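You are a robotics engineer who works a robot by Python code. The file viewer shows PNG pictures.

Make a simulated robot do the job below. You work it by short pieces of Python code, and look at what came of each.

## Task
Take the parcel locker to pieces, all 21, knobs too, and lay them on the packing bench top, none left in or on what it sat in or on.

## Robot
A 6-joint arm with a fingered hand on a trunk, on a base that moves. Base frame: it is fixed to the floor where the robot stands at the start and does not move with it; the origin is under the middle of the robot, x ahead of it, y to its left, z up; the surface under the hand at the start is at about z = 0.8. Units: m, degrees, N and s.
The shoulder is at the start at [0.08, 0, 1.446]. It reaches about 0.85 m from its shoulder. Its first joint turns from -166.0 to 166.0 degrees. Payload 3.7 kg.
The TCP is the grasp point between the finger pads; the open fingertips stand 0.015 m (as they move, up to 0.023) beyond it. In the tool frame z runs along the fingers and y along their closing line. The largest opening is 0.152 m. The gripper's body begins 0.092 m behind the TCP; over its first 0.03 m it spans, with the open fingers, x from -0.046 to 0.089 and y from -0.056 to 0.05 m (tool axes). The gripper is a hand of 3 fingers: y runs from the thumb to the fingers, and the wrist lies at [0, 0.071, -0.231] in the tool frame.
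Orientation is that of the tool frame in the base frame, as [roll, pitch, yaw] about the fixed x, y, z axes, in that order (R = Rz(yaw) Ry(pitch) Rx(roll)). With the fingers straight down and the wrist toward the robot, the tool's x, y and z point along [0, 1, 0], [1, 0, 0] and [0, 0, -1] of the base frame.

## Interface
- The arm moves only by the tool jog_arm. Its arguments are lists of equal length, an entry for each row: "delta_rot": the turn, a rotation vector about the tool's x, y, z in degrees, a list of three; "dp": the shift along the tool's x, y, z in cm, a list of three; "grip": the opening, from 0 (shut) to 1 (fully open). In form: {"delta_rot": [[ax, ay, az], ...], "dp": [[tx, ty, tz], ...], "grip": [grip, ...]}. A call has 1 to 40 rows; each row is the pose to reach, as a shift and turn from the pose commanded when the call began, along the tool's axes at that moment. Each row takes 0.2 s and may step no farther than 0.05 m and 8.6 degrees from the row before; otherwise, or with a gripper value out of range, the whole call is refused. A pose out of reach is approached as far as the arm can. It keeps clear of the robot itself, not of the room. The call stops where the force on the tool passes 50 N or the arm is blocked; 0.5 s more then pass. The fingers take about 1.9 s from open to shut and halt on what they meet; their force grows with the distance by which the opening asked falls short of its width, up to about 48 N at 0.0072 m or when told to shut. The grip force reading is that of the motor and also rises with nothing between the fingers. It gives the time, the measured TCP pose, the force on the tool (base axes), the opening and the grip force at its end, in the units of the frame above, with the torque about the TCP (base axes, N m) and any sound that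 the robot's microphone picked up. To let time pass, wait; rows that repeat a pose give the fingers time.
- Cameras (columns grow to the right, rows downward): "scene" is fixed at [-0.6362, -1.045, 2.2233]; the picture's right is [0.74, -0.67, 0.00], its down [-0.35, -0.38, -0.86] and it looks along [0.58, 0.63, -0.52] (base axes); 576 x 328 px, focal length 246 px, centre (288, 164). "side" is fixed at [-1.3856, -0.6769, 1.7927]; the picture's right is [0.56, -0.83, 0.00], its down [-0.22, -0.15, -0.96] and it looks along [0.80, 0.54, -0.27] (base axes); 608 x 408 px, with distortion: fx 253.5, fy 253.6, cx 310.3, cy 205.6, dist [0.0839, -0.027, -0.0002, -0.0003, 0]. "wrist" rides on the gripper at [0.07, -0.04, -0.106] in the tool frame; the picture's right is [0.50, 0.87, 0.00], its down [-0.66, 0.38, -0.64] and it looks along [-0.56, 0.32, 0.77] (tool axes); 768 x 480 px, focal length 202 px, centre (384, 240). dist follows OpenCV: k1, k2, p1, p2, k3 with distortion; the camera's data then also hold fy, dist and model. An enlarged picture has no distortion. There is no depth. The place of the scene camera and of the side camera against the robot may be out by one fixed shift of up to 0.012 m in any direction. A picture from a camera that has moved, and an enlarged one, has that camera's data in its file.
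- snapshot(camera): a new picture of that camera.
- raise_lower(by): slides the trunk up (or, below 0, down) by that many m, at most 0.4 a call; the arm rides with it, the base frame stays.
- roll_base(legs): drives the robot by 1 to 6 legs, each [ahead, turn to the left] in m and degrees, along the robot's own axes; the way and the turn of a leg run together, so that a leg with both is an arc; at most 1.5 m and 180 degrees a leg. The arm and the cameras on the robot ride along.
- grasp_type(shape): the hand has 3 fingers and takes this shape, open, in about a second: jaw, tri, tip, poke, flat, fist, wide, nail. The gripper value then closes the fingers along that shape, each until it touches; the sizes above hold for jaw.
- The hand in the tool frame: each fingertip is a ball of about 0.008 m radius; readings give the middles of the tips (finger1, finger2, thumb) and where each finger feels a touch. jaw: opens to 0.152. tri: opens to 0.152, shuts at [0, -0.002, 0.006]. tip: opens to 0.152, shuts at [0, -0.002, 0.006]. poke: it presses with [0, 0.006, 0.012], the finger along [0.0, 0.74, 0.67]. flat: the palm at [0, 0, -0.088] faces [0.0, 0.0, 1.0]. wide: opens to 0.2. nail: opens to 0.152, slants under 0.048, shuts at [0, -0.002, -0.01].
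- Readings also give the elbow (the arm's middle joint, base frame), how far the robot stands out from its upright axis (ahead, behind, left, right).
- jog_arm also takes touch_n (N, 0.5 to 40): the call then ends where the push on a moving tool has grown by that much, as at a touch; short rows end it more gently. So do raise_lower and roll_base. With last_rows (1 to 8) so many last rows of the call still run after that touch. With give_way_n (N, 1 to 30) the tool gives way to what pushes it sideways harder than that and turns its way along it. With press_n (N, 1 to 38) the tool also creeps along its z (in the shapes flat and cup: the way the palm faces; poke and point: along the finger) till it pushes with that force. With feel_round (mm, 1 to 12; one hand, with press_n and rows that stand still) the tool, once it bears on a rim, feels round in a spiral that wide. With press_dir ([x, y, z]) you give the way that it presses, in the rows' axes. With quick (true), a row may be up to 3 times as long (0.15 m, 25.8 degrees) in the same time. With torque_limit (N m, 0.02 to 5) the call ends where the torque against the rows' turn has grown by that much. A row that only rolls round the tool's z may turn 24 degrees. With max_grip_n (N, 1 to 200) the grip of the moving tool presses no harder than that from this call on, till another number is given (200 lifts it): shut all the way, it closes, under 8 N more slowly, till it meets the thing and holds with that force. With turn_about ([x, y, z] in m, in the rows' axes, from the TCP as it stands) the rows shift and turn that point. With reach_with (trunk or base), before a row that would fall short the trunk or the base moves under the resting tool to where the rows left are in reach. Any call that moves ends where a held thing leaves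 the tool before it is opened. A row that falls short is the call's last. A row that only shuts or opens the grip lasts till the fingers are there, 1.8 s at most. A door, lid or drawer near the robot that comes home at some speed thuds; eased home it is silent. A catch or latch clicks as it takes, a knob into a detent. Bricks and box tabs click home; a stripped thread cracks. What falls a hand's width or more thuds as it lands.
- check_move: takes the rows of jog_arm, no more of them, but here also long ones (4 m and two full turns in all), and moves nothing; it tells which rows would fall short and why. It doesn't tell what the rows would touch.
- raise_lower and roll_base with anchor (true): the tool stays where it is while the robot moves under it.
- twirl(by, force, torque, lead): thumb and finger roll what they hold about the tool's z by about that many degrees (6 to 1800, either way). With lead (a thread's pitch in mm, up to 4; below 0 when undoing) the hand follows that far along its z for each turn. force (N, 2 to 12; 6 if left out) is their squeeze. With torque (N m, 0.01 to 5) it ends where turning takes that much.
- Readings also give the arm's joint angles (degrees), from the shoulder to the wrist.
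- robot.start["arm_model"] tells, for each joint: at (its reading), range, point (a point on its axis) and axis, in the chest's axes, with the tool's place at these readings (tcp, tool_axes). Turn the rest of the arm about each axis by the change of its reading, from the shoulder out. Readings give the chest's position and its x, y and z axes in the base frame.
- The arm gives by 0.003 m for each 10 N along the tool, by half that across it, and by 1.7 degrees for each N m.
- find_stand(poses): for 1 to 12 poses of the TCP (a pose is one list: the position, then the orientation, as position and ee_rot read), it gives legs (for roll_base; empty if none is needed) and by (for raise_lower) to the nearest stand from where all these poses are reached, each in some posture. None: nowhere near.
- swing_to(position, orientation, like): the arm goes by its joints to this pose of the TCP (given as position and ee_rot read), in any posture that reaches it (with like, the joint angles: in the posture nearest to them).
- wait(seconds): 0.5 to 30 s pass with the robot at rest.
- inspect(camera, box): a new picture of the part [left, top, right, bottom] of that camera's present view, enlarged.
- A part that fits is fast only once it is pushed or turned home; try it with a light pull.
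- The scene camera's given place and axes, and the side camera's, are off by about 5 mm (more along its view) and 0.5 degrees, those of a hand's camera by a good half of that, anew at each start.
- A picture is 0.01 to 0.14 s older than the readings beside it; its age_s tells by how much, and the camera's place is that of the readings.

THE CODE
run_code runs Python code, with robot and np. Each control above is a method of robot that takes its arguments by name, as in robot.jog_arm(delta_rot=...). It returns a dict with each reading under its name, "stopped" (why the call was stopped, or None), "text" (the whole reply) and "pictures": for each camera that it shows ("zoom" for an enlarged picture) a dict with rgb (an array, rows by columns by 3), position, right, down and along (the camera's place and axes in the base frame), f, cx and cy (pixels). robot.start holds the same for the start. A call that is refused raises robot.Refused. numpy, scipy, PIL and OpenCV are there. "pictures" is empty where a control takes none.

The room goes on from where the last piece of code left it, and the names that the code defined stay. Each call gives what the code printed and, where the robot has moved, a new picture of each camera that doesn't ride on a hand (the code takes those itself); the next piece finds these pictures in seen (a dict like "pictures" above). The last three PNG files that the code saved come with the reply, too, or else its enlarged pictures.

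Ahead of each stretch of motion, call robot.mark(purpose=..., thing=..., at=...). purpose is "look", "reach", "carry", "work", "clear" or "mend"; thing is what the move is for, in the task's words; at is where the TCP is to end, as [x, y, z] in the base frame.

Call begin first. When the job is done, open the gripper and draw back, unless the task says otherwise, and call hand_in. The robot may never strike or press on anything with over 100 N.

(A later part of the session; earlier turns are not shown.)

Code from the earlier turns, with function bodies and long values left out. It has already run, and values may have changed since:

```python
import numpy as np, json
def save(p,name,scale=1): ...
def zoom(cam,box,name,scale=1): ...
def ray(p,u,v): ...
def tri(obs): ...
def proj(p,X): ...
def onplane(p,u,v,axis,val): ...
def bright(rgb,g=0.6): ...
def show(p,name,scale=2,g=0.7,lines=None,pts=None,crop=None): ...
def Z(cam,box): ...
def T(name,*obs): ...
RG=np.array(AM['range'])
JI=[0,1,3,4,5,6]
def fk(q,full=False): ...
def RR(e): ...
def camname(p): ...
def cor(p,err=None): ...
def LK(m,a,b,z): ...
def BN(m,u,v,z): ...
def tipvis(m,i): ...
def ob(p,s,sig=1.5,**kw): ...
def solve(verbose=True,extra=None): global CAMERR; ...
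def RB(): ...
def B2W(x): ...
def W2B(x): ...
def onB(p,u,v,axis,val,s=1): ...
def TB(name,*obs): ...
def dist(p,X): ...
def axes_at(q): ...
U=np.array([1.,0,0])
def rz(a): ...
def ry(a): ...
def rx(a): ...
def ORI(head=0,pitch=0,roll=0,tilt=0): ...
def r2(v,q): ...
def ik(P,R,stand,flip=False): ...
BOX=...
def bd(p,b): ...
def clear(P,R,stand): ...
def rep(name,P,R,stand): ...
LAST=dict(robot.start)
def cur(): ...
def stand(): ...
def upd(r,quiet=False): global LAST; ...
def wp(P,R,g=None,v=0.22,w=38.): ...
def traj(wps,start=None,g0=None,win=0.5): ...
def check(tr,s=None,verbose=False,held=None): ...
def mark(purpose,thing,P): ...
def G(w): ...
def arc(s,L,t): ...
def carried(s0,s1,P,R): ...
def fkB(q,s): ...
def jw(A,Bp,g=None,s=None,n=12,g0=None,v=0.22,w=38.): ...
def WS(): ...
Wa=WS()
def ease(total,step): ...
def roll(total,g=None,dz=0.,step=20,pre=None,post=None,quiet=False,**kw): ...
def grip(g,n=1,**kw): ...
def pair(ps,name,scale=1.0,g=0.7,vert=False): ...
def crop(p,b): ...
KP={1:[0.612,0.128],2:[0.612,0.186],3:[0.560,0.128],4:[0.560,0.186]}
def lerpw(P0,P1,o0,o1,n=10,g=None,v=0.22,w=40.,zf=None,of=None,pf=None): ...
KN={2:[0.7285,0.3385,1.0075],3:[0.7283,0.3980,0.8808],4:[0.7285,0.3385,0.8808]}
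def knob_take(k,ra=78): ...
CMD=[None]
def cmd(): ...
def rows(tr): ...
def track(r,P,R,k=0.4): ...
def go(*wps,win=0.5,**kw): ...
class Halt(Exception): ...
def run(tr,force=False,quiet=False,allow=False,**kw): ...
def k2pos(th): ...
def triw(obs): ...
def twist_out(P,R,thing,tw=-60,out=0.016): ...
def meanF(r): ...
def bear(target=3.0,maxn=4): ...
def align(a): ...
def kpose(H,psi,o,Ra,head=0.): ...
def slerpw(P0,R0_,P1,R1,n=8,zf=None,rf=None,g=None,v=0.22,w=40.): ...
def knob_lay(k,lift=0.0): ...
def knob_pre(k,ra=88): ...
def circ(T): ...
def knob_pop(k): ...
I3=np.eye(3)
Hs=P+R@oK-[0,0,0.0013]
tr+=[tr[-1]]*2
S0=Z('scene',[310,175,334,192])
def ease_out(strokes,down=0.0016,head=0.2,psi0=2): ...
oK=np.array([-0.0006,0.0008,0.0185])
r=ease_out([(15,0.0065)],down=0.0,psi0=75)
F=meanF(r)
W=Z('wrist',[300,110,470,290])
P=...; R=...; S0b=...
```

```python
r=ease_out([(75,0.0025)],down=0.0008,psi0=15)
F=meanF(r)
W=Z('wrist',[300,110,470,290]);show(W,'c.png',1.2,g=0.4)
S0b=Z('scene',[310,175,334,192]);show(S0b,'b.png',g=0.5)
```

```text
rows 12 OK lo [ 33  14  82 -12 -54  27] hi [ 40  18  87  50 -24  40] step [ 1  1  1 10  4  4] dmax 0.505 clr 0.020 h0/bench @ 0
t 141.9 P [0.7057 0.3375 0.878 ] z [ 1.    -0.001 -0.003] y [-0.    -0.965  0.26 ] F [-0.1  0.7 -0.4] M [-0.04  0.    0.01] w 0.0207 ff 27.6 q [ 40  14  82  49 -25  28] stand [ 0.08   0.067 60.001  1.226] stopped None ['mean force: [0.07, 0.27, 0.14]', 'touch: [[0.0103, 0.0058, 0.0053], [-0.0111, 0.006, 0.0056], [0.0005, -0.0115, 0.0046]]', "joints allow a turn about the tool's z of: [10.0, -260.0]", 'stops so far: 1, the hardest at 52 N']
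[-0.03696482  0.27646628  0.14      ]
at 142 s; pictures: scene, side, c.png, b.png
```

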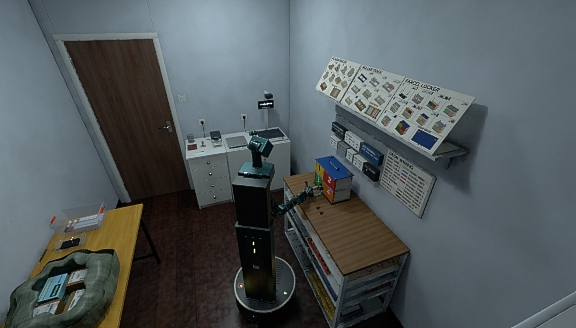

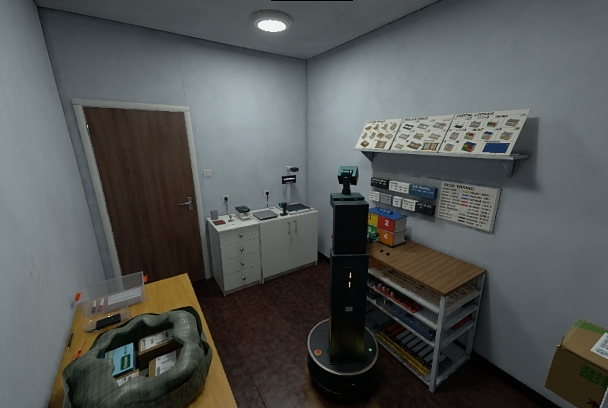

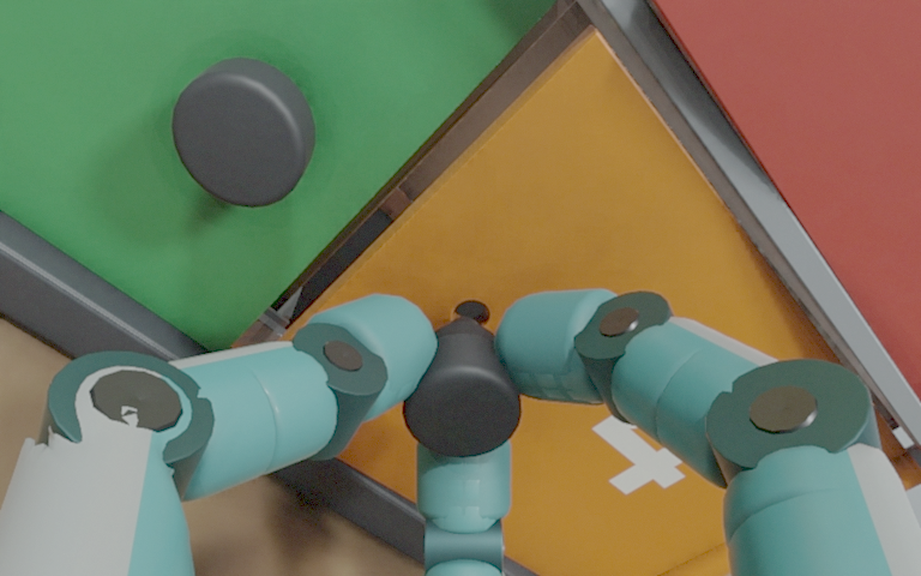

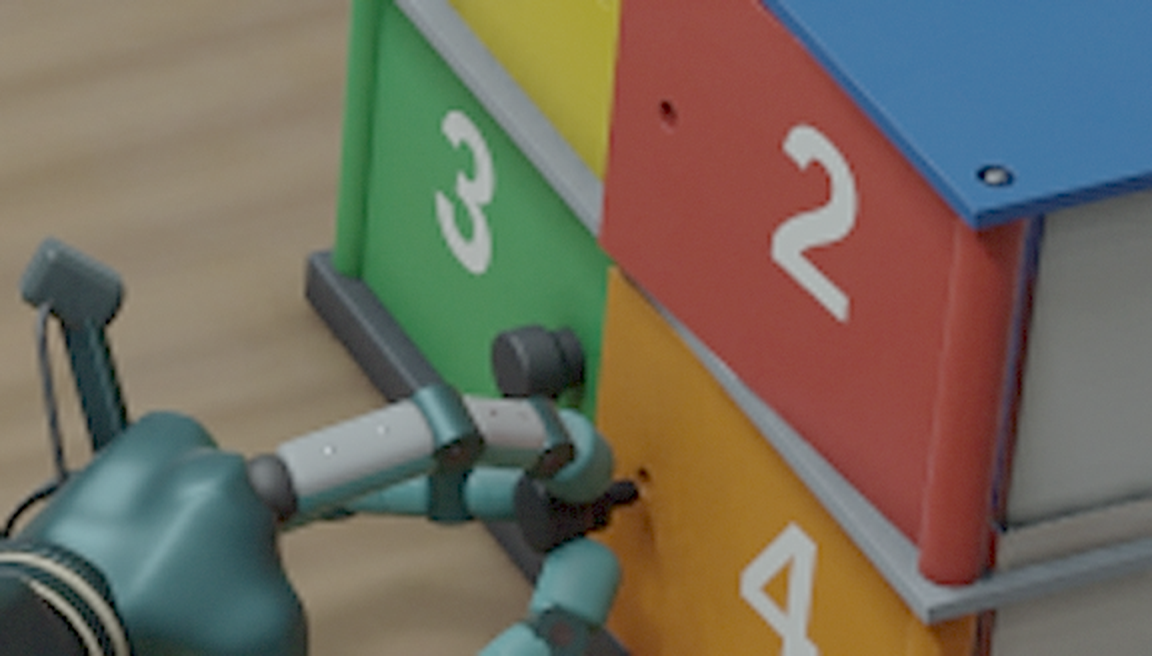

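```python
KP[4]=[0.562,0.128];KP[3]=[0.562,0.186]
for ps in (0,40,70,76,82): rep('k3 %d'%ps,KN[3],ORI(0,90,ps),stand())
knob_lay(4)
Wn=knob_pre(3,74)
Sk=Z('scene',[295,180,345,218]);show(Sk,'b.png',g=0.5)
```

```text
k3 0           [ 25  29  70 -31 -59  41] d 0.535 ez 0.94 clr 0.020 h5/bench 
k3 40          [ 30  24  75  -2 -38  50] d 0.524 ez 0.93 clr 0.025 h0/bench 
k3 70          [ 33  22  71  34 -20  40] d 0.533 ez 0.92 clr 0.030 h0/bench 
k3 76          [ 33  22  70  47 -16  31] d 0.536 ez 0.92 clr 0.031 h0/bench 
k3 82          [ 33  22  68  66 -14  17] d 0.540 ez 0.92 clr 0.032 h0/bench 
rows 12 OK lo [ 39   1  83  37 -99  29] hi [ 74  13 124  49 -24  47] step [ 6  4  9  5 13  6] dmax 0.501 clr 0.028 h0/bench @ 0
t 144.8 P [0.5642 0.1279 0.8305] z [ 0.819  0.002 -0.574] y [ 0.287 -0.867  0.406] F [-0.2  1.1 -0.4] M [ 0.02 -0.    0.02] w 0.0207 ff 27.8 q [ 75   1 120  41 -97  43] stand [ 0.08   0.067 60.001  1.226] stopped None ['touch: [[0.0092, 0.0061, 0.0051], [-0.0112, 0.0056, 0.0063], [0.0, -0.0119, 0.0041]]', "joints allow a turn about the tool's z of: [110.0, -220.0]", 'stops so far: 1, the hardest at 52 N']
rows 4 OK lo [ 74   0 119  41 -96  41] hi [ 74   1 120  41 -95  43] step [0 0 0 0 1 1] dmax 0.373 clr 0.032 h0/bench @ 3
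t 146.1 P [0.5621 0.1285 0.8216] z [ 0.819  0.002 -0.574] y [ 0.287 -0.867  0.406] F [-0.2 -1.1  0.5] M [0. 0. 0.] w 0.0208 ff 27.3 q [ 75   0 119  41 -95  41] stand [ 0.08   0.067 60.001  1.226] stopped None ['touch: [[0.0088, 0.0052, 0.0043], [-0.0116, 0.0056, 0.0061], [0.0002, -0.0118, 0.0048]]', "joints allow a turn about the tool's z of: [110.0, -230.0]", 'stops so far: 1, the hardest at 52 N']
rows 12 OK lo [  74   -1  119   41 -108   42] hi [ 76   1 134  44 -95  52] step [0 1 3 1 3 3] dmax 0.373 clr 0.033 h0/bench @ 0
t 149.2 P [0.5286 0.1275 0.8871] z [ 0.819  0.002 -0.574] y [ 0.287 -0.867  0.406] F [-0.5 -0.   0.5] M [-0.    0.03  0.01] w 0.0403 ff 0.1 q [  76    1  134   44 -108   51] stand [ 0.08   0.067 60.001  1.226] stopped None ["joints allow a turn about the tool's z of: [110.0, -10.0]", 'stops so far: 1, the hardest at 52 N']
rows 11 OK lo [  31    1   77   27 -107   44] hi [ 75  18 134  43 -18  55] step [ 7  4 10  4 12  4] dmax 0.518 clr 0.030 h0/bench @ 10
t 151.8 P [0.7018 0.3992 0.8803] z [1.    0.001 0.002] y [ 0.    -0.96   0.279] F [ 0.  -0.3  0.2] M [ 0.01  0.02 -0.03] w 0.0403 ff 0.0 q [ 31  18  77  34 -18  43] stand [ 0.08   0.067 60.001  1.226] stopped None ["joints allow a turn about the tool's z of: [0.0, -180.0]", 'stops so far: 1, the hardest at 52 N']
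at 152 s; pictures: scene, side, a.png, b.png
```

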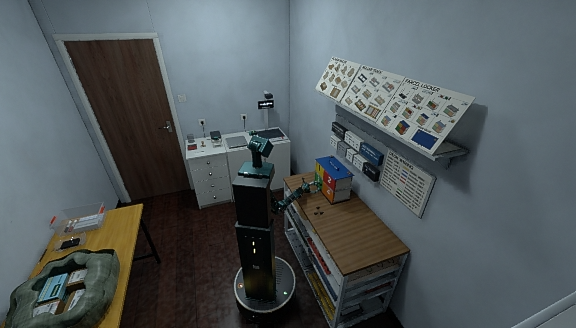

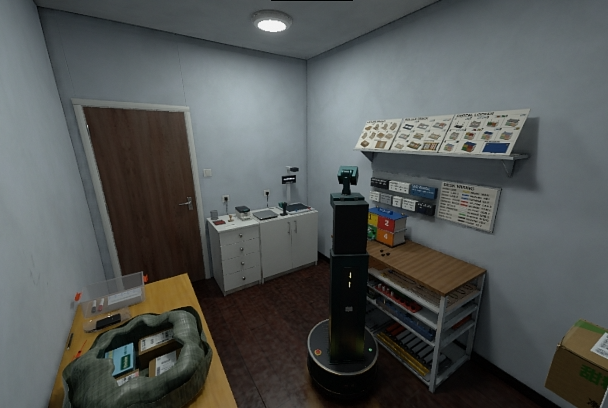

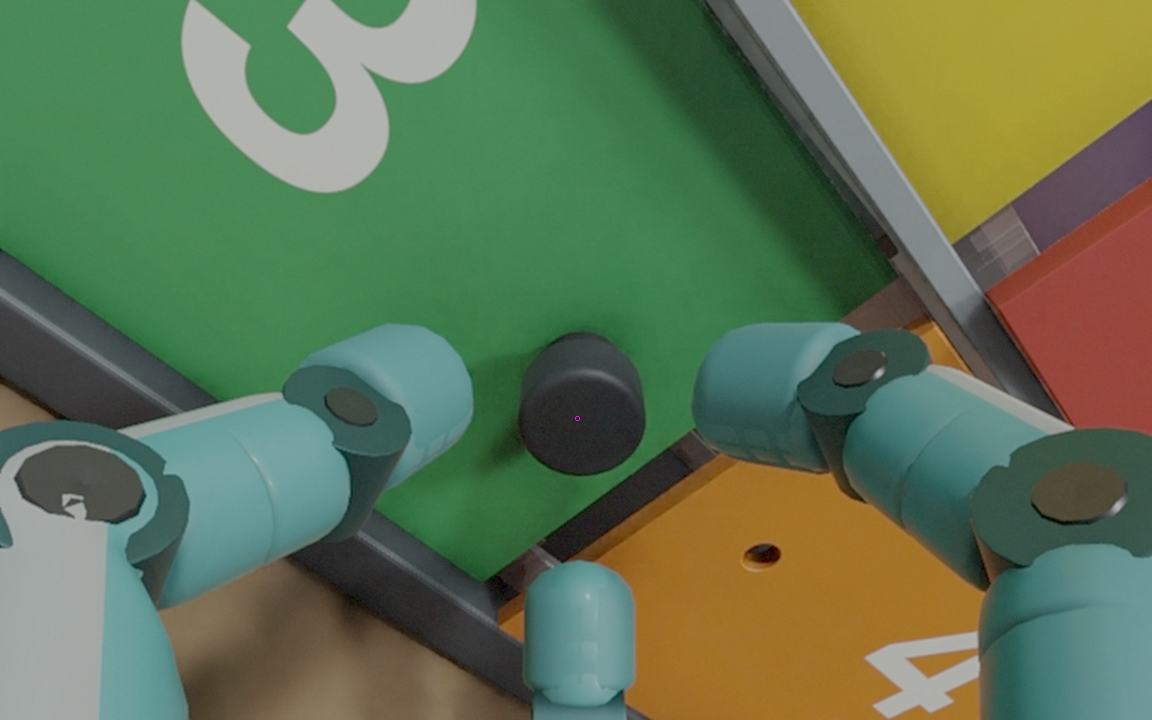

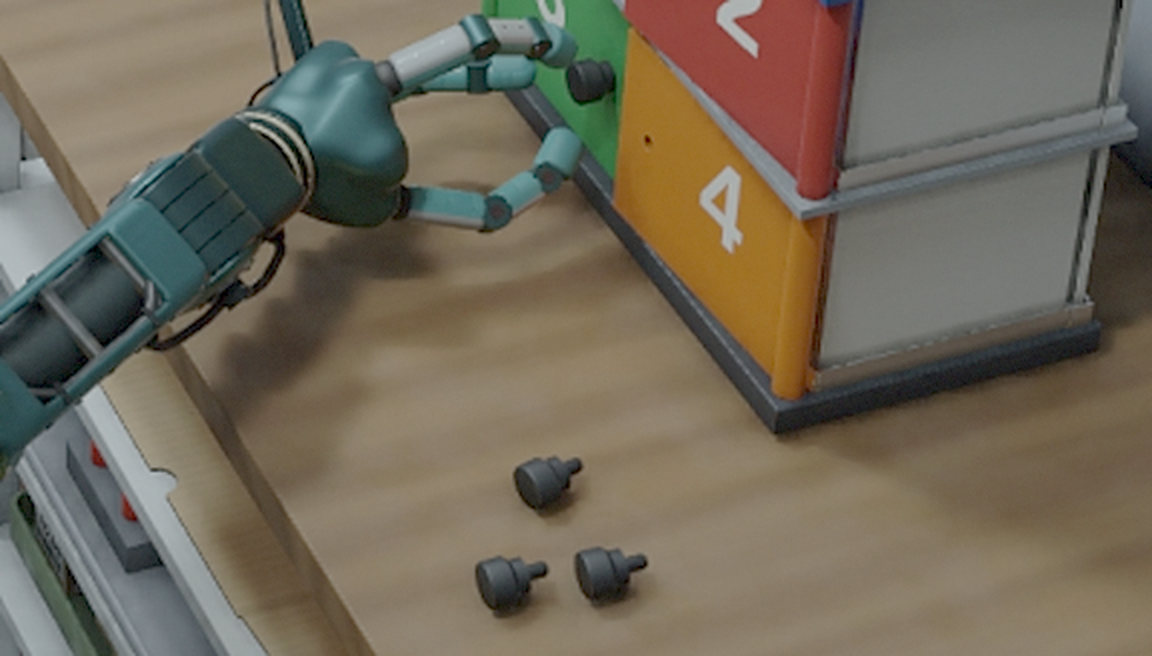

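```python
X=onB(Wn,582,423,0,0.7266,1.5);print(X)
P=np.array([0.7283,(X[1]+0.398)/2,(X[2]+0.8808)/2]);R=ORI(0.2,90,74)
go(wp(P-[0.01,0,0],R,v=0.06),wp(P,R,v=0.04),win=0.3);print('err',np.round(cur()[0]-P,4))
mark('work','knob of door 3',P-[0.014,0,0])
grip(0.,2,max_grip_n=40)
c=circ(LAST['touch']);print(c,circ(LAST['fingertips']));oK=np.r_[(c+circ(LAST['fingertips']))/2,0.0185]
r=ease_out([(0,0.0008)],down=0.0018,psi0=74)
S0=Z('scene',[308,173,332,190]);show(S0,'b.png',g=0.5)
```

```text
[0.7266     0.39666391 0.88081161]
rows 5 OK lo [ 31  18  70  34 -18  34] hi [ 33  22  76  43 -18  43] step [1 1 2 3 0 3] dmax 0.535 clr 0.030 h0/bench @ 0
t 153.2 P [0.7299 0.3978 0.8813] z [1.    0.001 0.002] y [ 0.    -0.96   0.279] F [-0.3 -1.1 -0.7] M [-0.03  0.01  0.01] w 0.0403 ff 0.0 q [ 33  22  70  43 -18  33] stand [ 0.08   0.067 60.001  1.226] stopped None ["joints allow a turn about the tool's z of: [0.0, -160.0]", 'stops so far: 1, the hardest at 52 N']
err [0.0016 0.0004 0.0005]
t 154.7 P [0.7291 0.3988 0.8804] z [1.    0.003 0.001] y [ 0.002 -0.961  0.277] F [0.6 2.2 0.2] M [ 0.02 -0.01  0.01] w 0.0174 ff 40.4 q [ 33  22  70  43 -18  33] stand [ 0.08   0.068 60.009  1.226] stopped None ['mean force: [0.01, 0.59, 0.03]', 'touch: [[0.0111, 0.0069, 0.0062], [-0.0114, 0.0076, 0.0062], [-0.0017, -0.0101, 0.0063]]', "joints allow a turn about the tool's z of: [0.0, -160.0]", 'stops so far: 1, the hardest at 52 N']
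[-0.00030802  0.00217075] [-0.00118441  0.00141376]
rows 14 OK lo [ 26  22  70 -30 -58  37] hi [ 33  29  74  38 -19  49] step [ 1  1  1 11  4  6] dmax 0.536 clr 0.016 h5/bench @ 11
t 157.8 P [0.7276 0.398  0.8782] z [1.    0.008 0.   ] y [ 0.    -0.002  1.   ] F [-0.1  5.3  2.8] M [-0.02 -0.05  0.09] w 0.0177 ff 40.4 q [ 26  28  70 -30 -58  40] stand [ 0.078  0.07  60.001  1.226] stopped None ['mean force: [1.21, 4.13, 2.13]', 'touch: [[0.0101, 0.0058, 0.0061], [-0.0107, 0.0072, 0.0056], [-0.0005, -0.0097, 0.0065]]', "joints allow a turn about the tool's z of: [70.0, -80.0]", 'heard: pop', 'stops so far: 1, the hardest at 52 N']
[-0.43644297  4.28141537  2.13      ]
at 158 s; pictures: scene, side, b.png
```

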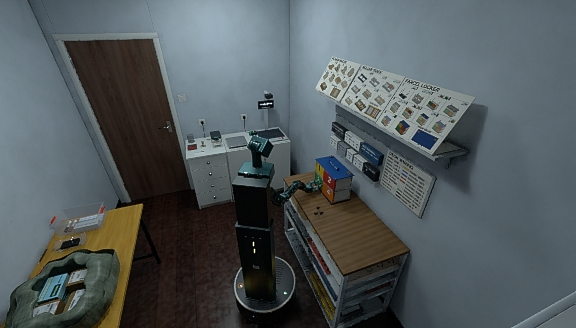

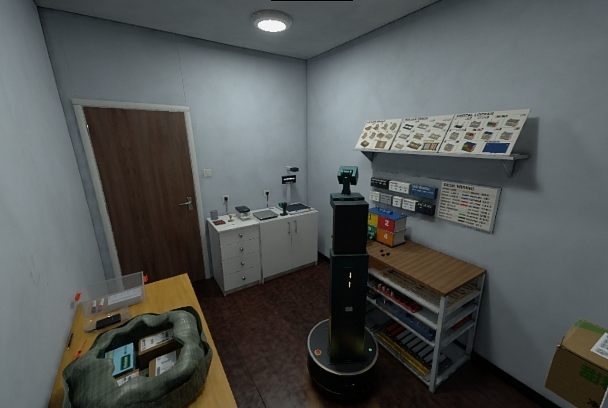

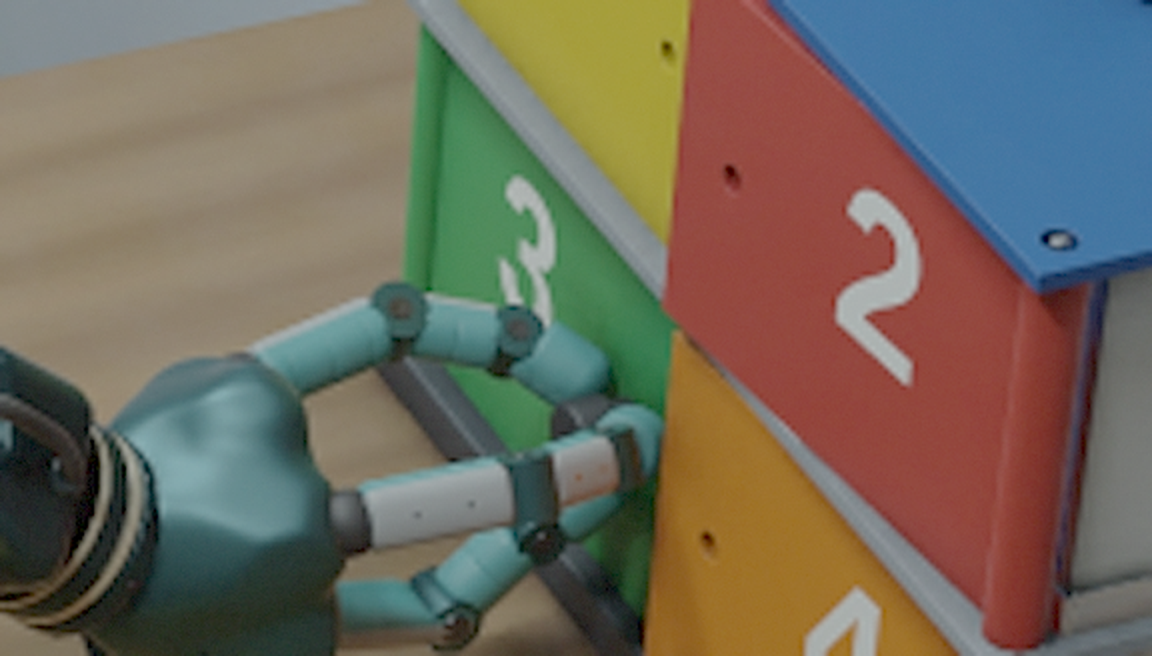

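```python
def ease_out(strokes,down=0.0016,head=0.2,psi0=2,side=0.):
    P,R=cmd();Hs=P+R@oK;tr=[];d0=0;p0=psi0;first=True
    for p1,d1 in strokes:
        for t in ease(1,8.2/abs(p1-p0)):
            f=(min(1,5*t) if first else 1)
            tr.append(kpose(Hs-[d0+(d1-d0)*t,-side*f,down*f],p0+(p1-p0)*t,oK,I3,head)+(0.,))
        d0,p0,first=d1,p1,False
    tr+=[tr[-1]]*2
    r=run(tr);print(meanF(r));return r
r=ease_out([(70,0.0028),(0,0.0056)],down=0.0005,psi0=0,side=0.0012)
F=meanF(r)
r=ease_out([(70,0.003),(0,0.006)],down=float(np.clip((4-F[2])/3500,-0.001,0.001)),psi0=0,side=float(np.clip(F[1]/3500,-0.001,0.001)))
S0b=Z('scene',[308,173,332,190]);pair([S0,S0b],'b.png',1.3,g=0.5);show(Z('wrist',[300,110,470,290]),'a.png',1.2,g=0.4)
```

```text
rows 24 OK lo [ 25  22  71 -31 -59  39] hi [ 33  28  75  34 -20  50] step [1 1 1 9 5 4] dmax 0.534 clr 0.016 h5/bench @ 21
t 162.7 P [0.7236 0.3981 0.878 ] z [ 1.     0.008 -0.002] y [0.002 0.    1.   ] F [0.6 2.7 3.3] M [ 0.02 -0.09  0.04] w 0.0176 ff 39.8 q [ 25  28  72 -30 -59  40] stand [ 0.078  0.069 60.001  1.226] stopped None ['mean force: [0.9, 1.96, 4.04]', 'touch: [[0.0101, 0.0059, 0.0062], [-0.0111, 0.0078, 0.0051], [-0.0016, -0.0101, 0.0057]]', "joints allow a turn about the tool's z of: [70.0, -90.0]", 'stops so far: 1, the hardest at 52 N']
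[0.09459593 2.15468132 4.04      ]
rows 24 OK lo [ 25  21  72 -31 -59  41] hi [ 32  28  77  33 -20  50] step [1 1 1 9 5 4] dmax 0.532 clr 0.017 h5/bench @ 21
t 167.8 P [0.7149 0.3974 0.8781] z [1.    0.003 0.   ] y [-0.     0.005  1.   ] F [0.6 1.3 2.9] M [-0.02 -0.08  0.01] w 0.0175 ff 40.4 q [ 25  27  73 -31 -60  41] stand [ 0.078  0.069 60.001  1.226] stopped None ['mean force: [0.58, 0.39, 2.81]', 'touch: [[0.0093, 0.0062, 0.0069], [-0.0104, 0.0071, 0.0052], [-0.0004, -0.0112, 0.0055]]', "joints allow a turn about the tool's z of: [70.0, -90.0]", 'stops so far: 1, the hardest at 52 N']
[0.39015324 0.57989693 2.81      ]
at 168 s; pictures: scene, side, b.png, a.png
```

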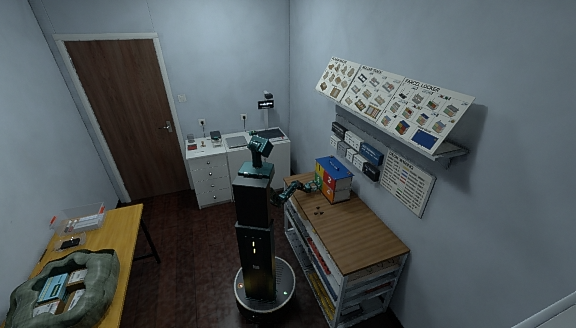

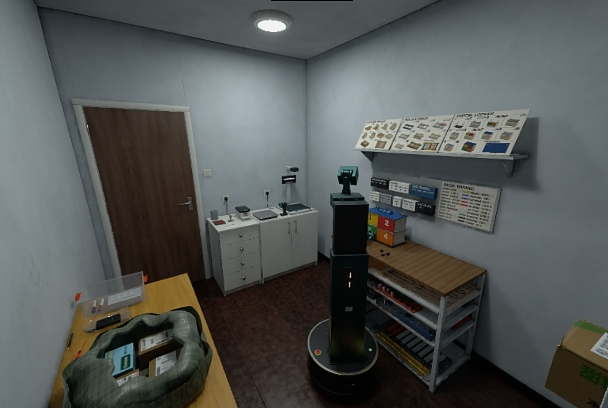

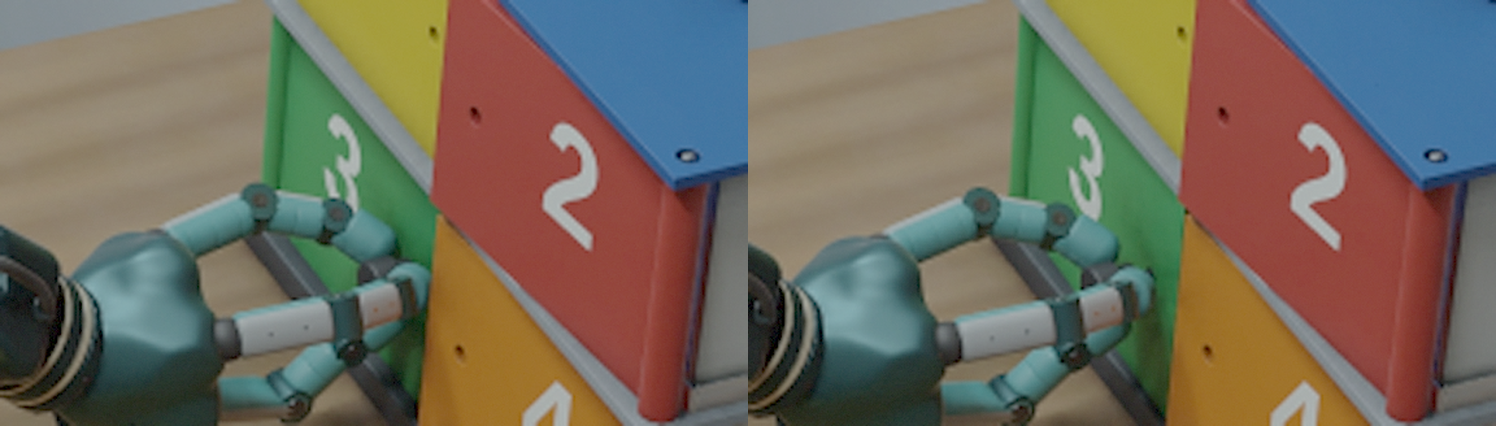

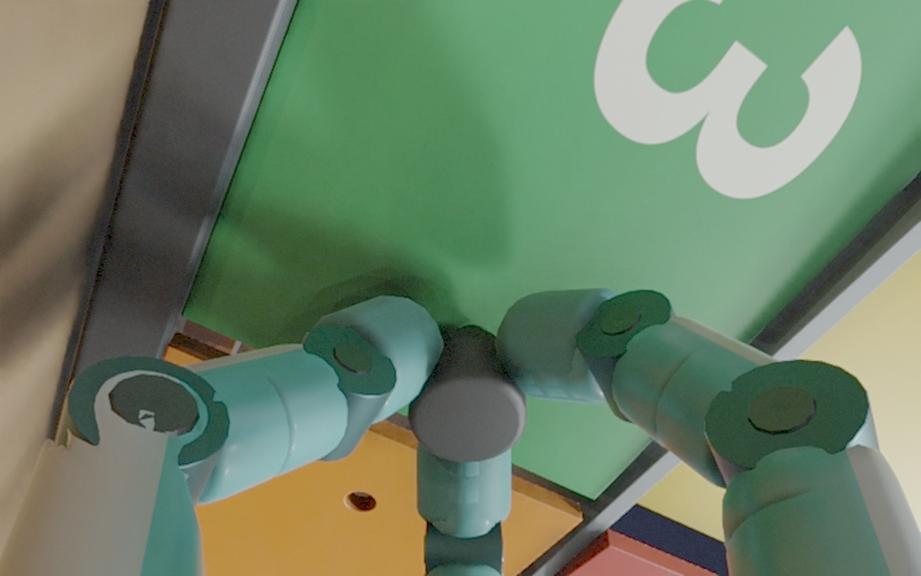

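```python
r=ease_out([(70,0.0032)],down=0.0008,psi0=0,side=0.)
F=meanF(r)
S0b=Z('scene',[308,173,332,190]);show(S0b,'b.png',g=0.5);show(Z('wrist',[300,110,470,290]),'a.png',1.2,g=0.4)
```

```text
rows 13 OK lo [ 25  20  74 -29 -59  42] hi [ 32  26  78  31 -20  51] step [1 1 1 8 5 3] dmax 0.526 clr 0.019 h0/bench @ 1
t 170.4 P [0.7122 0.3994 0.8771] z [ 1.     0.001 -0.001] y [ 0.001 -0.941  0.339] F [ 0.  -0.3  0.2] M [-0.   -0.02  0.  ] w 0.0175 ff 40.5 q [ 32  20  74  30 -20  43] stand [ 0.08   0.068 60.001  1.225] stopped None ['mean force: [0.14, 0.15, -0.24]', 'touch: [[0.0104, 0.0063, 0.0064], [-0.0106, 0.0072, 0.0048], [0.0002, -0.011, 0.0057]]', "joints allow a turn about the tool's z of: [0.0, -160.0]", 'stops so far: 1, the hardest at 52 N']
[ 0.07311309  0.19171457 -0.24      ]
at 170 s; pictures: scene, side, b.png, a.png
```

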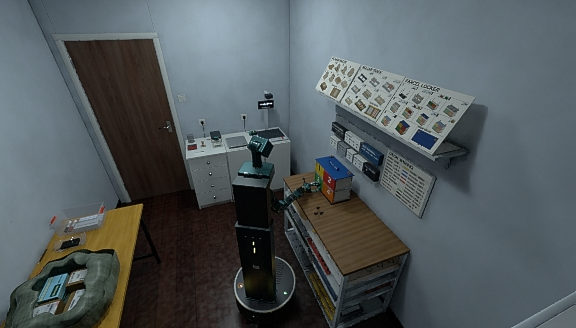

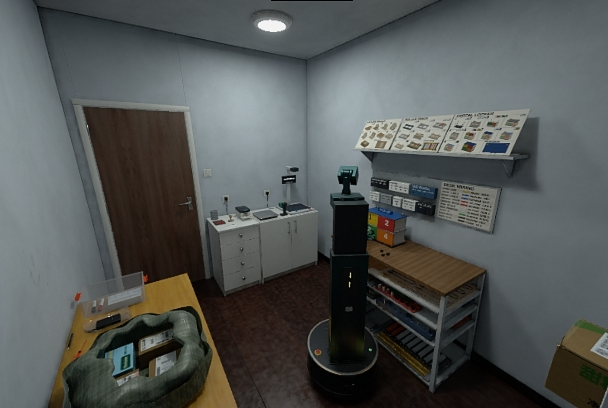

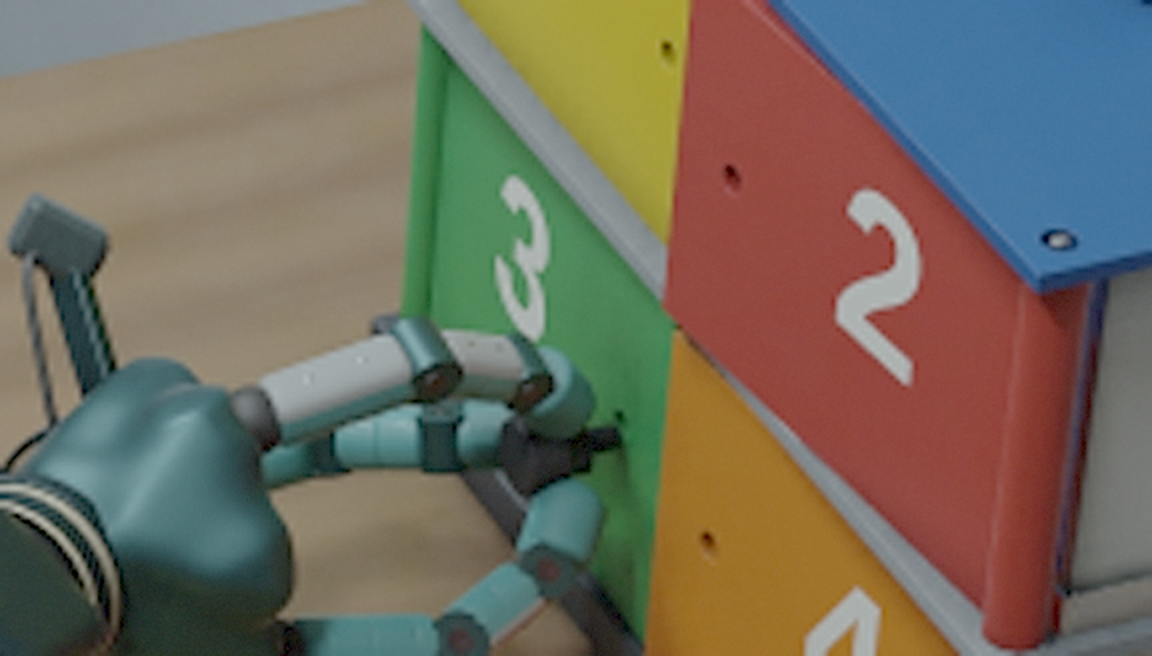

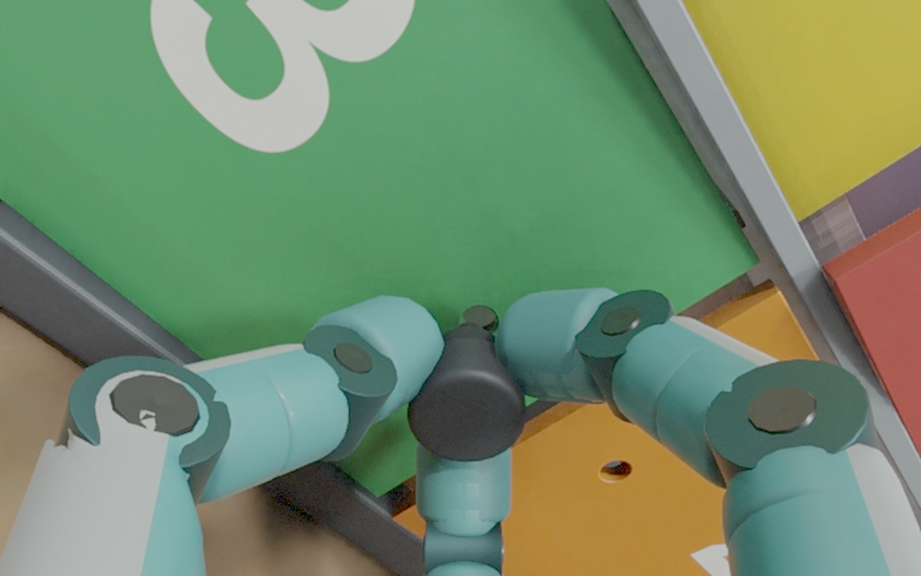

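```python
knob_lay(3)
Sk=Z('scene',[295,180,345,218]);show(Sk,'b.png',g=0.5)
BOX['bench']=([0.484,-0.425,0.0],[1.03,0.732,0.802]);BOX['locker']=([0.735,0.188,0.8],[0.927,0.549,1.074]);BOX['boxes']=([0.972,0.0,1.105],[1.03,0.705,1.35])
NUT={'R':np.array([0.893,0.221,1.0905]),'L':np.array([0.8917,0.5167,1.0905])}
def okpose(P,R,s,dmax=0.600,m=3,cl=0.012):
    q,d,S,E=ik(np.array(P,float),R,s)
    return d<dmax and (q[JI]>RG[JI,0]+m).all() and (q[JI]<RG[JI,1]-m).all() and clear(np.array(P,float),R,s)[0]>cl
for vb in (0.22,0.28,0.33,0.37,0.42,0.47,0.52):
    o=[]
    for n in 'RL':
        best=(0,)
        for hd in (-20,-10,0,10,20):
            s=(0.2,vb,hd,1.36);hs=[h for h in range(80,205,3) if okpose(NUT[n],ORI(h),s)]
            if hs:
                seg=np.split(np.array(hs),np.where(np.diff(hs)>3)[0]+1);g=max(seg,key=len)
                best=max(best,(int(g[-1]-g[0]),int(g[0]),int(g[-1]),hd))
        o.append(best)
    print(vb,o)
```

```text
rows 12 OK lo [ 31   0  76  23 -93  45] hi [ 63  19 126  35 -20  56] step [ 6  4 10  3 12  4] dmax 0.520 clr 0.027 h0/bench @ 0
t 173.1 P [0.5625 0.1865 0.8311] z [ 0.817  0.002 -0.577] y [ 0.29  -0.866  0.407] F [ 0.8 -0.   0.3] M [ 0.02 -0.   -0.01] w 0.0175 ff 39.6 q [ 63   0 122  35 -91  51] stand [ 0.08   0.068 60.001  1.225] stopped None ['touch: [[0.01, 0.0058, 0.0058], [-0.0107, 0.0065, 0.0055], [0.0005, -0.0119, 0.0065]]', "joints allow a turn about the tool's z of: [90.0, -240.0]", 'stops so far: 1, the hardest at 52 N']
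rows 4 OK lo [ 63  -1 121  35 -91  50] hi [ 63   0 122  35 -89  51] step [0 0 1 0 1 1] dmax 0.366 clr 0.032 h0/bench @ 3
t 174.4 P [0.5612 0.1845 0.8192] z [ 0.817  0.002 -0.577] y [ 0.29  -0.866  0.407] F [ 0.2 -0.1  1. ] M [0.02 0.02 0.01] w 0.0175 ff 39.6 q [ 63  -1 120  35 -89  50] stand [ 0.08   0.068 60.001  1.225] stopped None ['touch: [[0.0098, 0.007, 0.005], [-0.0111, 0.007, 0.0046], [-0.0003, -0.011, 0.0058]]', "joints allow a turn about the tool's z of: [100.0, -240.0]", 'stops so far: 1, the hardest at 52 N']
rows 12 OK lo [  63   -2  121   35 -103   50] hi [ 63   0 136  37 -89  59] step [0 1 4 0 3 2] dmax 0.366 clr 0.032 h0/bench @ 0
t 178.1 P [0.5299 0.1843 0.8861] z [ 0.817  0.002 -0.577] y [ 0.29  -0.866  0.407] F [-0.3 -0.4 -0.5] M [-0.01  0.01  0.  ] w 0.0419 ff 0.1 q [  63    0  136   36 -103   59] stand [ 0.08   0.068 60.001  1.225] stopped None ["joints allow a turn about the tool's z of: [90.0, -20.0]", 'stops so far: 1, the hardest at 52 N']
0.22 [(60, 107, 167, 10), (0,)]
0.28 [(60, 104, 164, -10), (24, 161, 185, 20)]
0.33 [(54, 107, 161, -20), (42, 140, 182, 20)]
0.37 [(48, 107, 155, 0), (48, 134, 182, 0)]
0.42 [(36, 116, 152, -10), (57, 119, 176, 10)]
0.47 [(21, 128, 149, -10), (60, 110, 170, 20)]
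0.52 [(0,), (63, 104, 167, 0)]
at 178 s; pictures: scene, side, b.png
```

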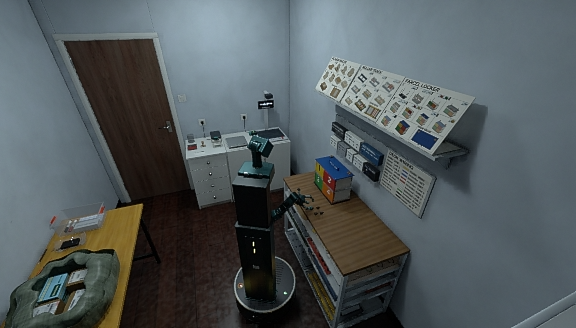

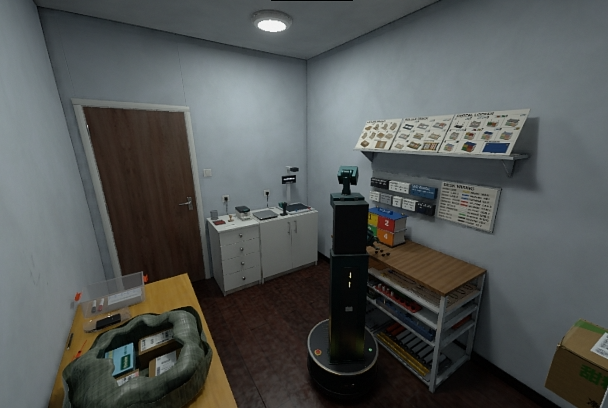

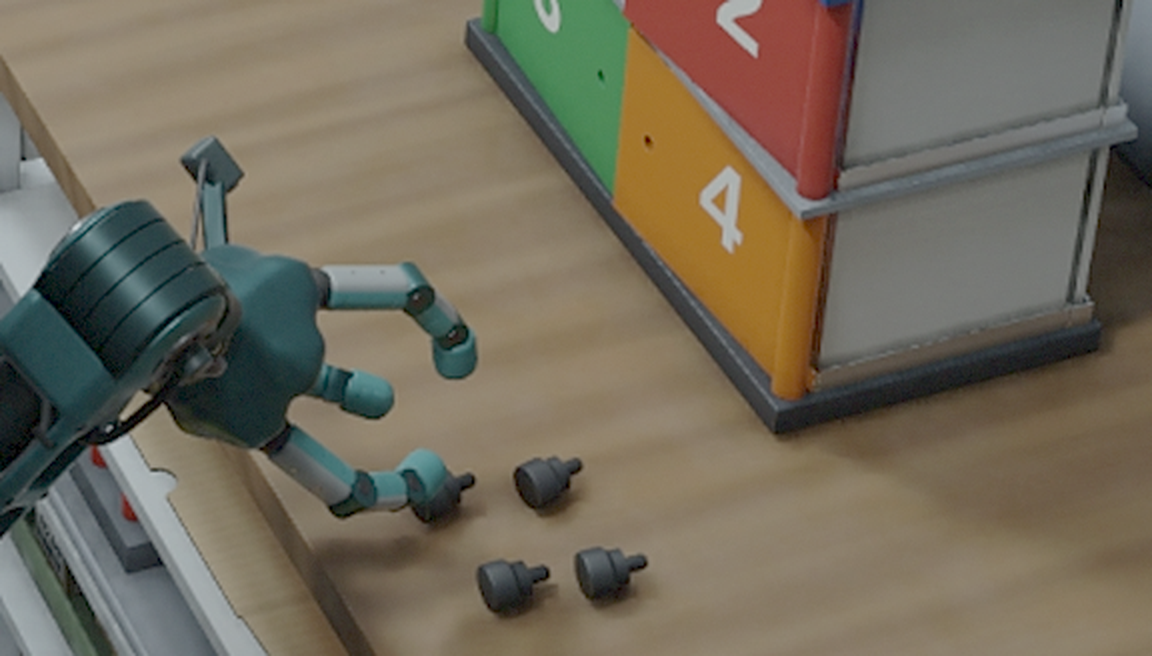

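```python
for z in (0.04,0.065): print([np.round(onB(Wa,u,209,2,z,1.6),3) for u in (300,480,680)])
print(onB(Wa,480,251,0,0.484,1.6),onB(Wa,480,280,0,0.484,1.6),onB(Wa,480,314,0,0.484,1.6))
s0=stand();print(s0,LAST['robot x, y, heading'],W2B([*LAST['robot x, y, heading'][:2],0]))
zc=1.385
sA=s0[:3]+(zc,)
PH=np.array([0.715,0.34,1.165]);RH=ORI(140)
legs=[[0.258,25],[0.078,-70]]
s=sA;rep('start',PH,RH,s)
for L,t in legs:
    for i in range(4): s=arc(s,L/4,t/4);rep('%.3f %.3f %d'%s[:3],PH,RH,s)
s1=s
stt=carried(s0,sA,*cur())
tr=traj(jw(stt,(PH,RH),G(0.05),s=sA),start=stt);check(tr,sA,True)
for n in 'RL':
    for h in (105,115,125,135,150,160,170,180): rep('%s %d'%(n,h),NUT[n],ORI(h),s1)
```

```text
[array([ 0.488, -0.339,  0.04 ]), array([0.488, 0.155, 0.04 ]), array([0.489, 0.702, 0.04 ])]
[array([ 0.482, -0.317,  0.065]), array([0.483, 0.164, 0.065]), array([0.483, 0.698, 0.065])]
[0.484      0.27028734 0.39800861] [0.484      0.31382682 0.53424432] [0.484      0.3491027  0.64462312]
(np.float64(0.07988284453877732), np.float64(0.06793181249159727), np.float64(60.00086249920592), np.float64(1.2246999999999997)) [0.0963, 0.0372, 37.7] [0.07516744 0.07076288 0.        ]
start          [  35   75   36  -36  -91 -123] d 0.595 ez 1.33 clr 0.154 h0/locker 
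0.109 0.125 66 [  46   64   63  -35 -102 -135] d 0.552 ez 1.27 clr 0.154 h0/locker 
0.132 0.186 72 [  59   59   76  -33 -106 -143] d 0.520 ez 1.24 clr 0.154 h0/locker 
0.148 0.248 78 [  72   56   83  -29 -107 -150] d 0.501 ez 1.22 clr 0.154 h0/locker 
0.157 0.312 85 [  86   55   84  -25 -105 -155] d 0.497 ez 1.22 clr 0.154 h0/locker 
0.161 0.331 67 [  70   52   93  -25 -109 -158] d 0.469 ez 1.20 clr 0.154 h0/locker 
0.172 0.348 50 [  53   49  102  -25 -114 -161] d 0.439 ez 1.19 clr 0.154 h0/locker 
0.186 0.360 32 [  35   46  110  -27 -119 -163] d 0.408 ez 1.17 clr 0.154 h0/locker BAD[6]
0.204 0.368 15 [  16   43  117  -29 -124 -165] d 0.380 ez 1.16 clr 0.153 elbow/locker BAD[6]
[0.536 0.185 1.047] [  63    1  135   36 -103   57] 0.304 0.088 elbow/column
[0.552 0.187 1.049] [  62    3  133   34 -103   53] 0.315 0.094 elbow/column
[0.575 0.191 1.053] [  61    6  129   31 -102   46] 0.332 0.103 elbow/column
[0.599 0.196 1.057] [  60    9  125   29 -102   38] 0.349 0.113 elbow/column
[0.621 0.203 1.061] [  59   12  121   26 -102   31] 0.365 0.123 elbow/column
[0.641 0.212 1.065] [  58   15  117   23 -101   24] 0.381 0.134 elbow/column
[0.66  0.222 1.07 ] [  57   18  113   20 -101   17] 0.397 0.132 h1/locker
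[0.676 0.233 1.074] [  56   20  109   17 -100   10] 0.412 0.116 h1/locker
[0.691 0.244 1.077] [  55   23  105   15 -100    3] 0.426 0.102 h1/locker
[0.705 0.256 1.081] [ 54  26 102  12 -99  -4] 0.440 0.089 h1/locker
[0.716 0.269 1.084] [ 53  29  98   9 -99 -11] 0.453 0.076 h0/locker
[0.726 0.281 1.086] [ 52  32  94   6 -98 -17] 0.465 0.065 h0/locker
[0.735 0.293 1.088] [ 51  34  91   4 -98 -24] 0.477 0.056 h0/locker
[0.741 0.304 1.09 ] [ 50  37  87   1 -98 -31] 0.489 0.049 h0/locker
[0.746 0.315 1.092] [ 49  40  83  -1 -97 -37] 0.500 0.045 h0/locker
[0.75  0.325 1.093] [ 48  43  80  -4 -97 -44] 0.510 0.043 h0/locker
[0.752 0.334 1.095] [ 47  45  76  -7 -96 -50] 0.520 0.043 h0/locker
[0.753 0.342 1.097] [ 46  48  73  -9 -96 -56] 0.529 0.046 h0/locker
[0.753 0.348 1.099] [ 45  50  69 -12 -96 -63] 0.537 0.051 h0/locker
[0.752 0.353 1.102] [ 44  53  66 -14 -95 -69] 0.546 0.058 h0/locker
[0.75  0.357 1.105] [ 43  56  63 -17 -95 -75] 0.553 0.066 h0/locker
[0.747 0.359 1.109] [ 42  58  59 -19 -94 -82] 0.561 0.075 h0/locker
[0.743 0.36  1.114] [ 41  61  56 -22 -94 -88] 0.567 0.085 h0/locker
[0.739 0.359 1.12 ] [ 40  63  52 -24 -94 -94] 0.573 0.096 h0/locker
[0.734 0.357 1.127] [  39   66   49  -26  -93 -100] 0.579 0.107 h0/locker
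[0.729 0.354 1.135] [  38   69   45  -29  -93 -106] 0.584 0.119 h0/locker
[0.724 0.35  1.145] [  37   71   42  -31  -92 -112] 0.589 0.132 h0/locker
[0.719 0.345 1.156] [  36   73   39  -34  -92 -118] 0.593 0.144 h0/locker
[0.716 0.341 1.163] [  36   75   37  -35  -91 -121] 0.595 0.152 h0/locker
[0.715 0.34  1.165] [  35   75   36  -36  -91 -123] 0.595 0.154 h0/locker
rows 30 OK lo [  35    1   36  -36 -103 -123] hi [ 63  75 135  36 -91  57] step [1 3 4 3 0 7] dmax 0.595 clr 0.043 h0/locker @ 15
R 105          [  25   74   22  -36  -80 -113] d 0.605 ez 1.33 clr 0.031 h0/boxes BAD[]
R 115          [  25   68   37  -32  -81 -127] d 0.595 ez 1.29 clr 0.029 h0/boxes 
R 125          [  26   64   44  -27  -79 -138] d 0.585 ez 1.27 clr 0.027 h0/boxes 
R 135          [  27   62   50  -21  -77 -149] d 0.578 ez 1.26 clr 0.026 h0/boxes 
R 150          [  29   60   54  -11  -76 -165] d 0.570 ez 1.25 clr 0.024 h0/boxes 
R 160          [  30   60   55   -3  -75 -175] d 0.568 ez 1.24 clr 0.023 h0/boxes BAD[7]
R 170          [ 31  60  55   4 -75 174] d 0.568 ez 1.24 clr 0.022 h0/boxes BAD[7]
R 180          [ 32  60  54  11 -76 164] d 0.570 ez 1.25 clr 0.020 h5/boxes 
L 105          [ -3  78  13 -40 -93 -89] d 0.627 ez 1.35 clr 0.032 h0/boxes BAD[]
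L 115          [ -3  78  13 -40 -87 -96] d 0.615 ez 1.35 clr 0.030 h0/boxes BAD[]
L 125          [  -3   72   27  -38  -86 -109] d 0.603 ez 1.31 clr 0.028 h0/boxes 
L 135          [  -3   67   40  -35  -86 -121] d 0.592 ez 1.28 clr 0.027 h0/boxes 
L 150          [  -2   62   50  -28  -83 -137] d 0.577 ez 1.26 clr 0.025 h0/boxes 
L 160          [  -1   60   55  -22  -81 -148] d 0.569 ez 1.24 clr 0.024 h0/boxes 
L 170          [   0   58   58  -16  -79 -158] d 0.563 ez 1.24 clr 0.023 h0/boxes 
L 180          [   2   58   60   -9  -78 -168] d 0.559 ez 1.23 clr 0.021 h5/boxes
at 178 s; pictures: none, as the robot has not moved
```

```python
legs=[[0.258,25],[0.078,-70]]
def standsof(s,legs,n=4):
    out=[s]
    for L,t in legs:
        for i in range(n): s=arc(s,L/n,t/n);out.append(s)
    return out
res=[]
for zc in (1.40,1.42,1.44,1.46):
  ss=standsof(s0[:3]+(zc,),legs)
  for u in (0.72,0.735,0.75,0.765):
    for v in (0.24,0.27,0.30,0.33):
      for h in (110,120,130,140):
        for z in (1.14,1.16):
          Q=[ik(np.array([u,v,z]),ORI(h),s) for s in ss];q=np.array([x[0][JI] for x in Q]);d=max(x[1] for x in Q)
          m=min((q-RG[JI,0]).min(),(RG[JI,1]-q).min())
          if d<0.6: res.append((round(m,1),round(d,3),zc,u,v,h,z))
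res.sort(reverse=True);print(res[:12]);print([r for r in res if r[2]<=1.42][:5])
```

```text
[(np.float64(11.3), np.float64(0.598), 1.46, 0.735, 0.24, 130, 1.14), (np.float64(10.9), np.float64(0.595), 1.46, 0.735, 0.27, 140, 1.14), (np.float64(9.6), np.float64(0.583), 1.46, 0.72, 0.24, 130, 1.14), (np.float64(9.6), np.float64(0.581), 1.46, 0.72, 0.27, 140, 1.14), (np.float64(8.6), np.float64(0.587), 1.46, 0.735, 0.24, 140, 1.14), (np.float64(8.5), np.float64(0.599), 1.46, 0.75, 0.24, 140, 1.16), (np.float64(8.5), np.float64(0.599), 1.44, 0.75, 0.24, 140, 1.14), (np.float64(8.3), np.float64(0.595), 1.46, 0.735, 0.24, 130, 1.16), (np.float64(8.3), np.float64(0.595), 1.44, 0.735, 0.24, 130, 1.14), (np.float64(8.2), np.float64(0.593), 1.46, 0.735, 0.27, 140, 1.16), (np.float64(8.2), np.float64(0.593), 1.44, 0.735, 0.27, 140, 1.14), (np.float64(8.2), np.float64(0.591), 1.46, 0.72, 0.3, 140, 1.14)]
[(np.float64(7.6), np.float64(0.597), 1.42, 0.75, 0.24, 140, 1.14), (np.float64(6.6), np.float64(0.582), 1.42, 0.735, 0.24, 140, 1.14), (np.float64(6.0), np.float64(0.596), 1.42, 0.75, 0.24, 140, 1.16), (np.float64(6.0), np.float64(0.596), 1.4, 0.75, 0.24, 140, 1.14), (np.float64(5.4), np.float64(0.593), 1.42, 0.735, 0.24, 130, 1.14)]
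at 178 s; pictures: none, as the robot has not moved
```

```python
def trunk(by,**kw):
    r=upd(robot.raise_lower(by=float(by),**kw));CMD[0]=None
    if r['stopped']: raise Halt(r['stopped'])
    return r
def drive(legs,**kw):
    r=upd(robot.roll_base(legs=legs,**kw));CMD[0]=None
    if r['stopped']: raise Halt(r['stopped'])
    return r
PH=np.array([0.748,0.24,1.14]);RH=ORI(140);sA=s0[:3]+(1.405,)
stt=carried(s0,sA,*cur())
def path1(stt,s):
    w=jw(stt,(PH,RH),G(0.05),s=s,n=16)
    for i,x in enumerate(w):
        t=(i+1)/len(w);x[0][2]=max(x[0][2],stt[0][2]+(1.135-stt[0][2])*min(1,t*2.2));x[0][0]=min(x[0][0],stt[0][0]+(PH[0]-stt[0][0])*t**0.55)
    return w
tr=traj(path1(stt,sA),start=stt)
if check(tr,sA):
    mark('reach','right nut',NUT['R'])
    trunk(1.405-s0[3])
    go(*path1(cmd(),stand()))
    Wh=WS()
    drive([[0.258,25],[0.078,-70]],anchor=True)
    Wh2=WS();show(cor(Wh2),'a.png',1.6,pts=[B2W(NUT['R']),B2W(NUT['L'])])
    print(LAST['text'])
```

```text
rows 31 OK lo [  46    1   38  -32 -109 -129] hi [ 63  70 135  36 -83  57] step [1 3 7 3 3 7] dmax 0.594 clr 0.088 elbow/column @ 0
t 180.6 P [0.5301 0.1854 1.0667] z [ 0.817  0.002 -0.577] y [ 0.29  -0.866  0.407] F [0.3 0.1 0.2] M [-0.04  0.01  0.01] w 0.0419 ff 0.1 q [  63    0  136   36 -102   59] stand [ 0.078  0.067 60.001  1.406] stopped None ['stops so far: 1, the hardest at 52 N']
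rows 31 OK lo [  46    1   36  -32 -108 -128] hi [ 63  71 135  36 -82  57] step [1 3 7 3 3 7] dmax 0.596 clr 0.089 elbow/column @ 0
t 187.1 P [0.7457 0.2396 1.1418] z [-0.001 -0.001 -1.   ] y [-0.764  0.645 -0.   ] F [-0.2  0.5 -0.4] M [-0.03  0.02  0.  ] w 0.0481 ff 0.0 q [  46   70   38  -32  -83 -129] stand [ 0.079  0.067 60.001  1.406] stopped None ["joints allow a turn about the tool's z of: [10.0, -40.0]", 'stops so far: 1, the hardest at 52 N']
t 202.8 P [0.7487 0.2404 1.1409] z [ 0.004 -0.006 -1.   ] y [-0.768  0.641 -0.007] F [-0.2 -0.1 -0.4] M [-0.    0.01 -0.05] w 0.0481 ff 0.1 q [  29   41  105  -18 -108 -165] stand [ 0.202  0.367 15.275  1.407] stopped None ['stops so far: 1, the hardest at 52 N']
time: 202.8
position: [0.7841, -0.0596, 1.1409]
ee_rot: [-179.6, -0.1, -152.0]
force: [-0.2, 0.0, -0.4]
moment: [0.0, 0.01, -0.05]
width: 0.0481
finger_force: 0.1
shape: tip
fingertips: [[0.0283, 0.0159, 0.006], [-0.0296, 0.0157, 0.006], [-0.0004, -0.033, 0.0055]]
joint angles: [29.0, 41.3, 0.0, 105.2, -17.6, -108.3, -165.2]
elbow: [0.6111, 0.1055, 1.1719]
trunk travel left (down, up): [-0.766, 0.074]
robot x, y, heading: [0.3282, 0.2614, -7.1]
stands out: [0.545, 0.268, 0.304, 0.366]
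chest position: [0.3253, 0.2636, 1.407]
chest axes: [[0.9928, -0.1197, -0.0001], [0.1197, 0.9928, 0.0], [0.0001, 0.0, 1.0]]
stops so far: 1, the hardest at 52 N
at 203 s; pictures: scene, side, a.png
```

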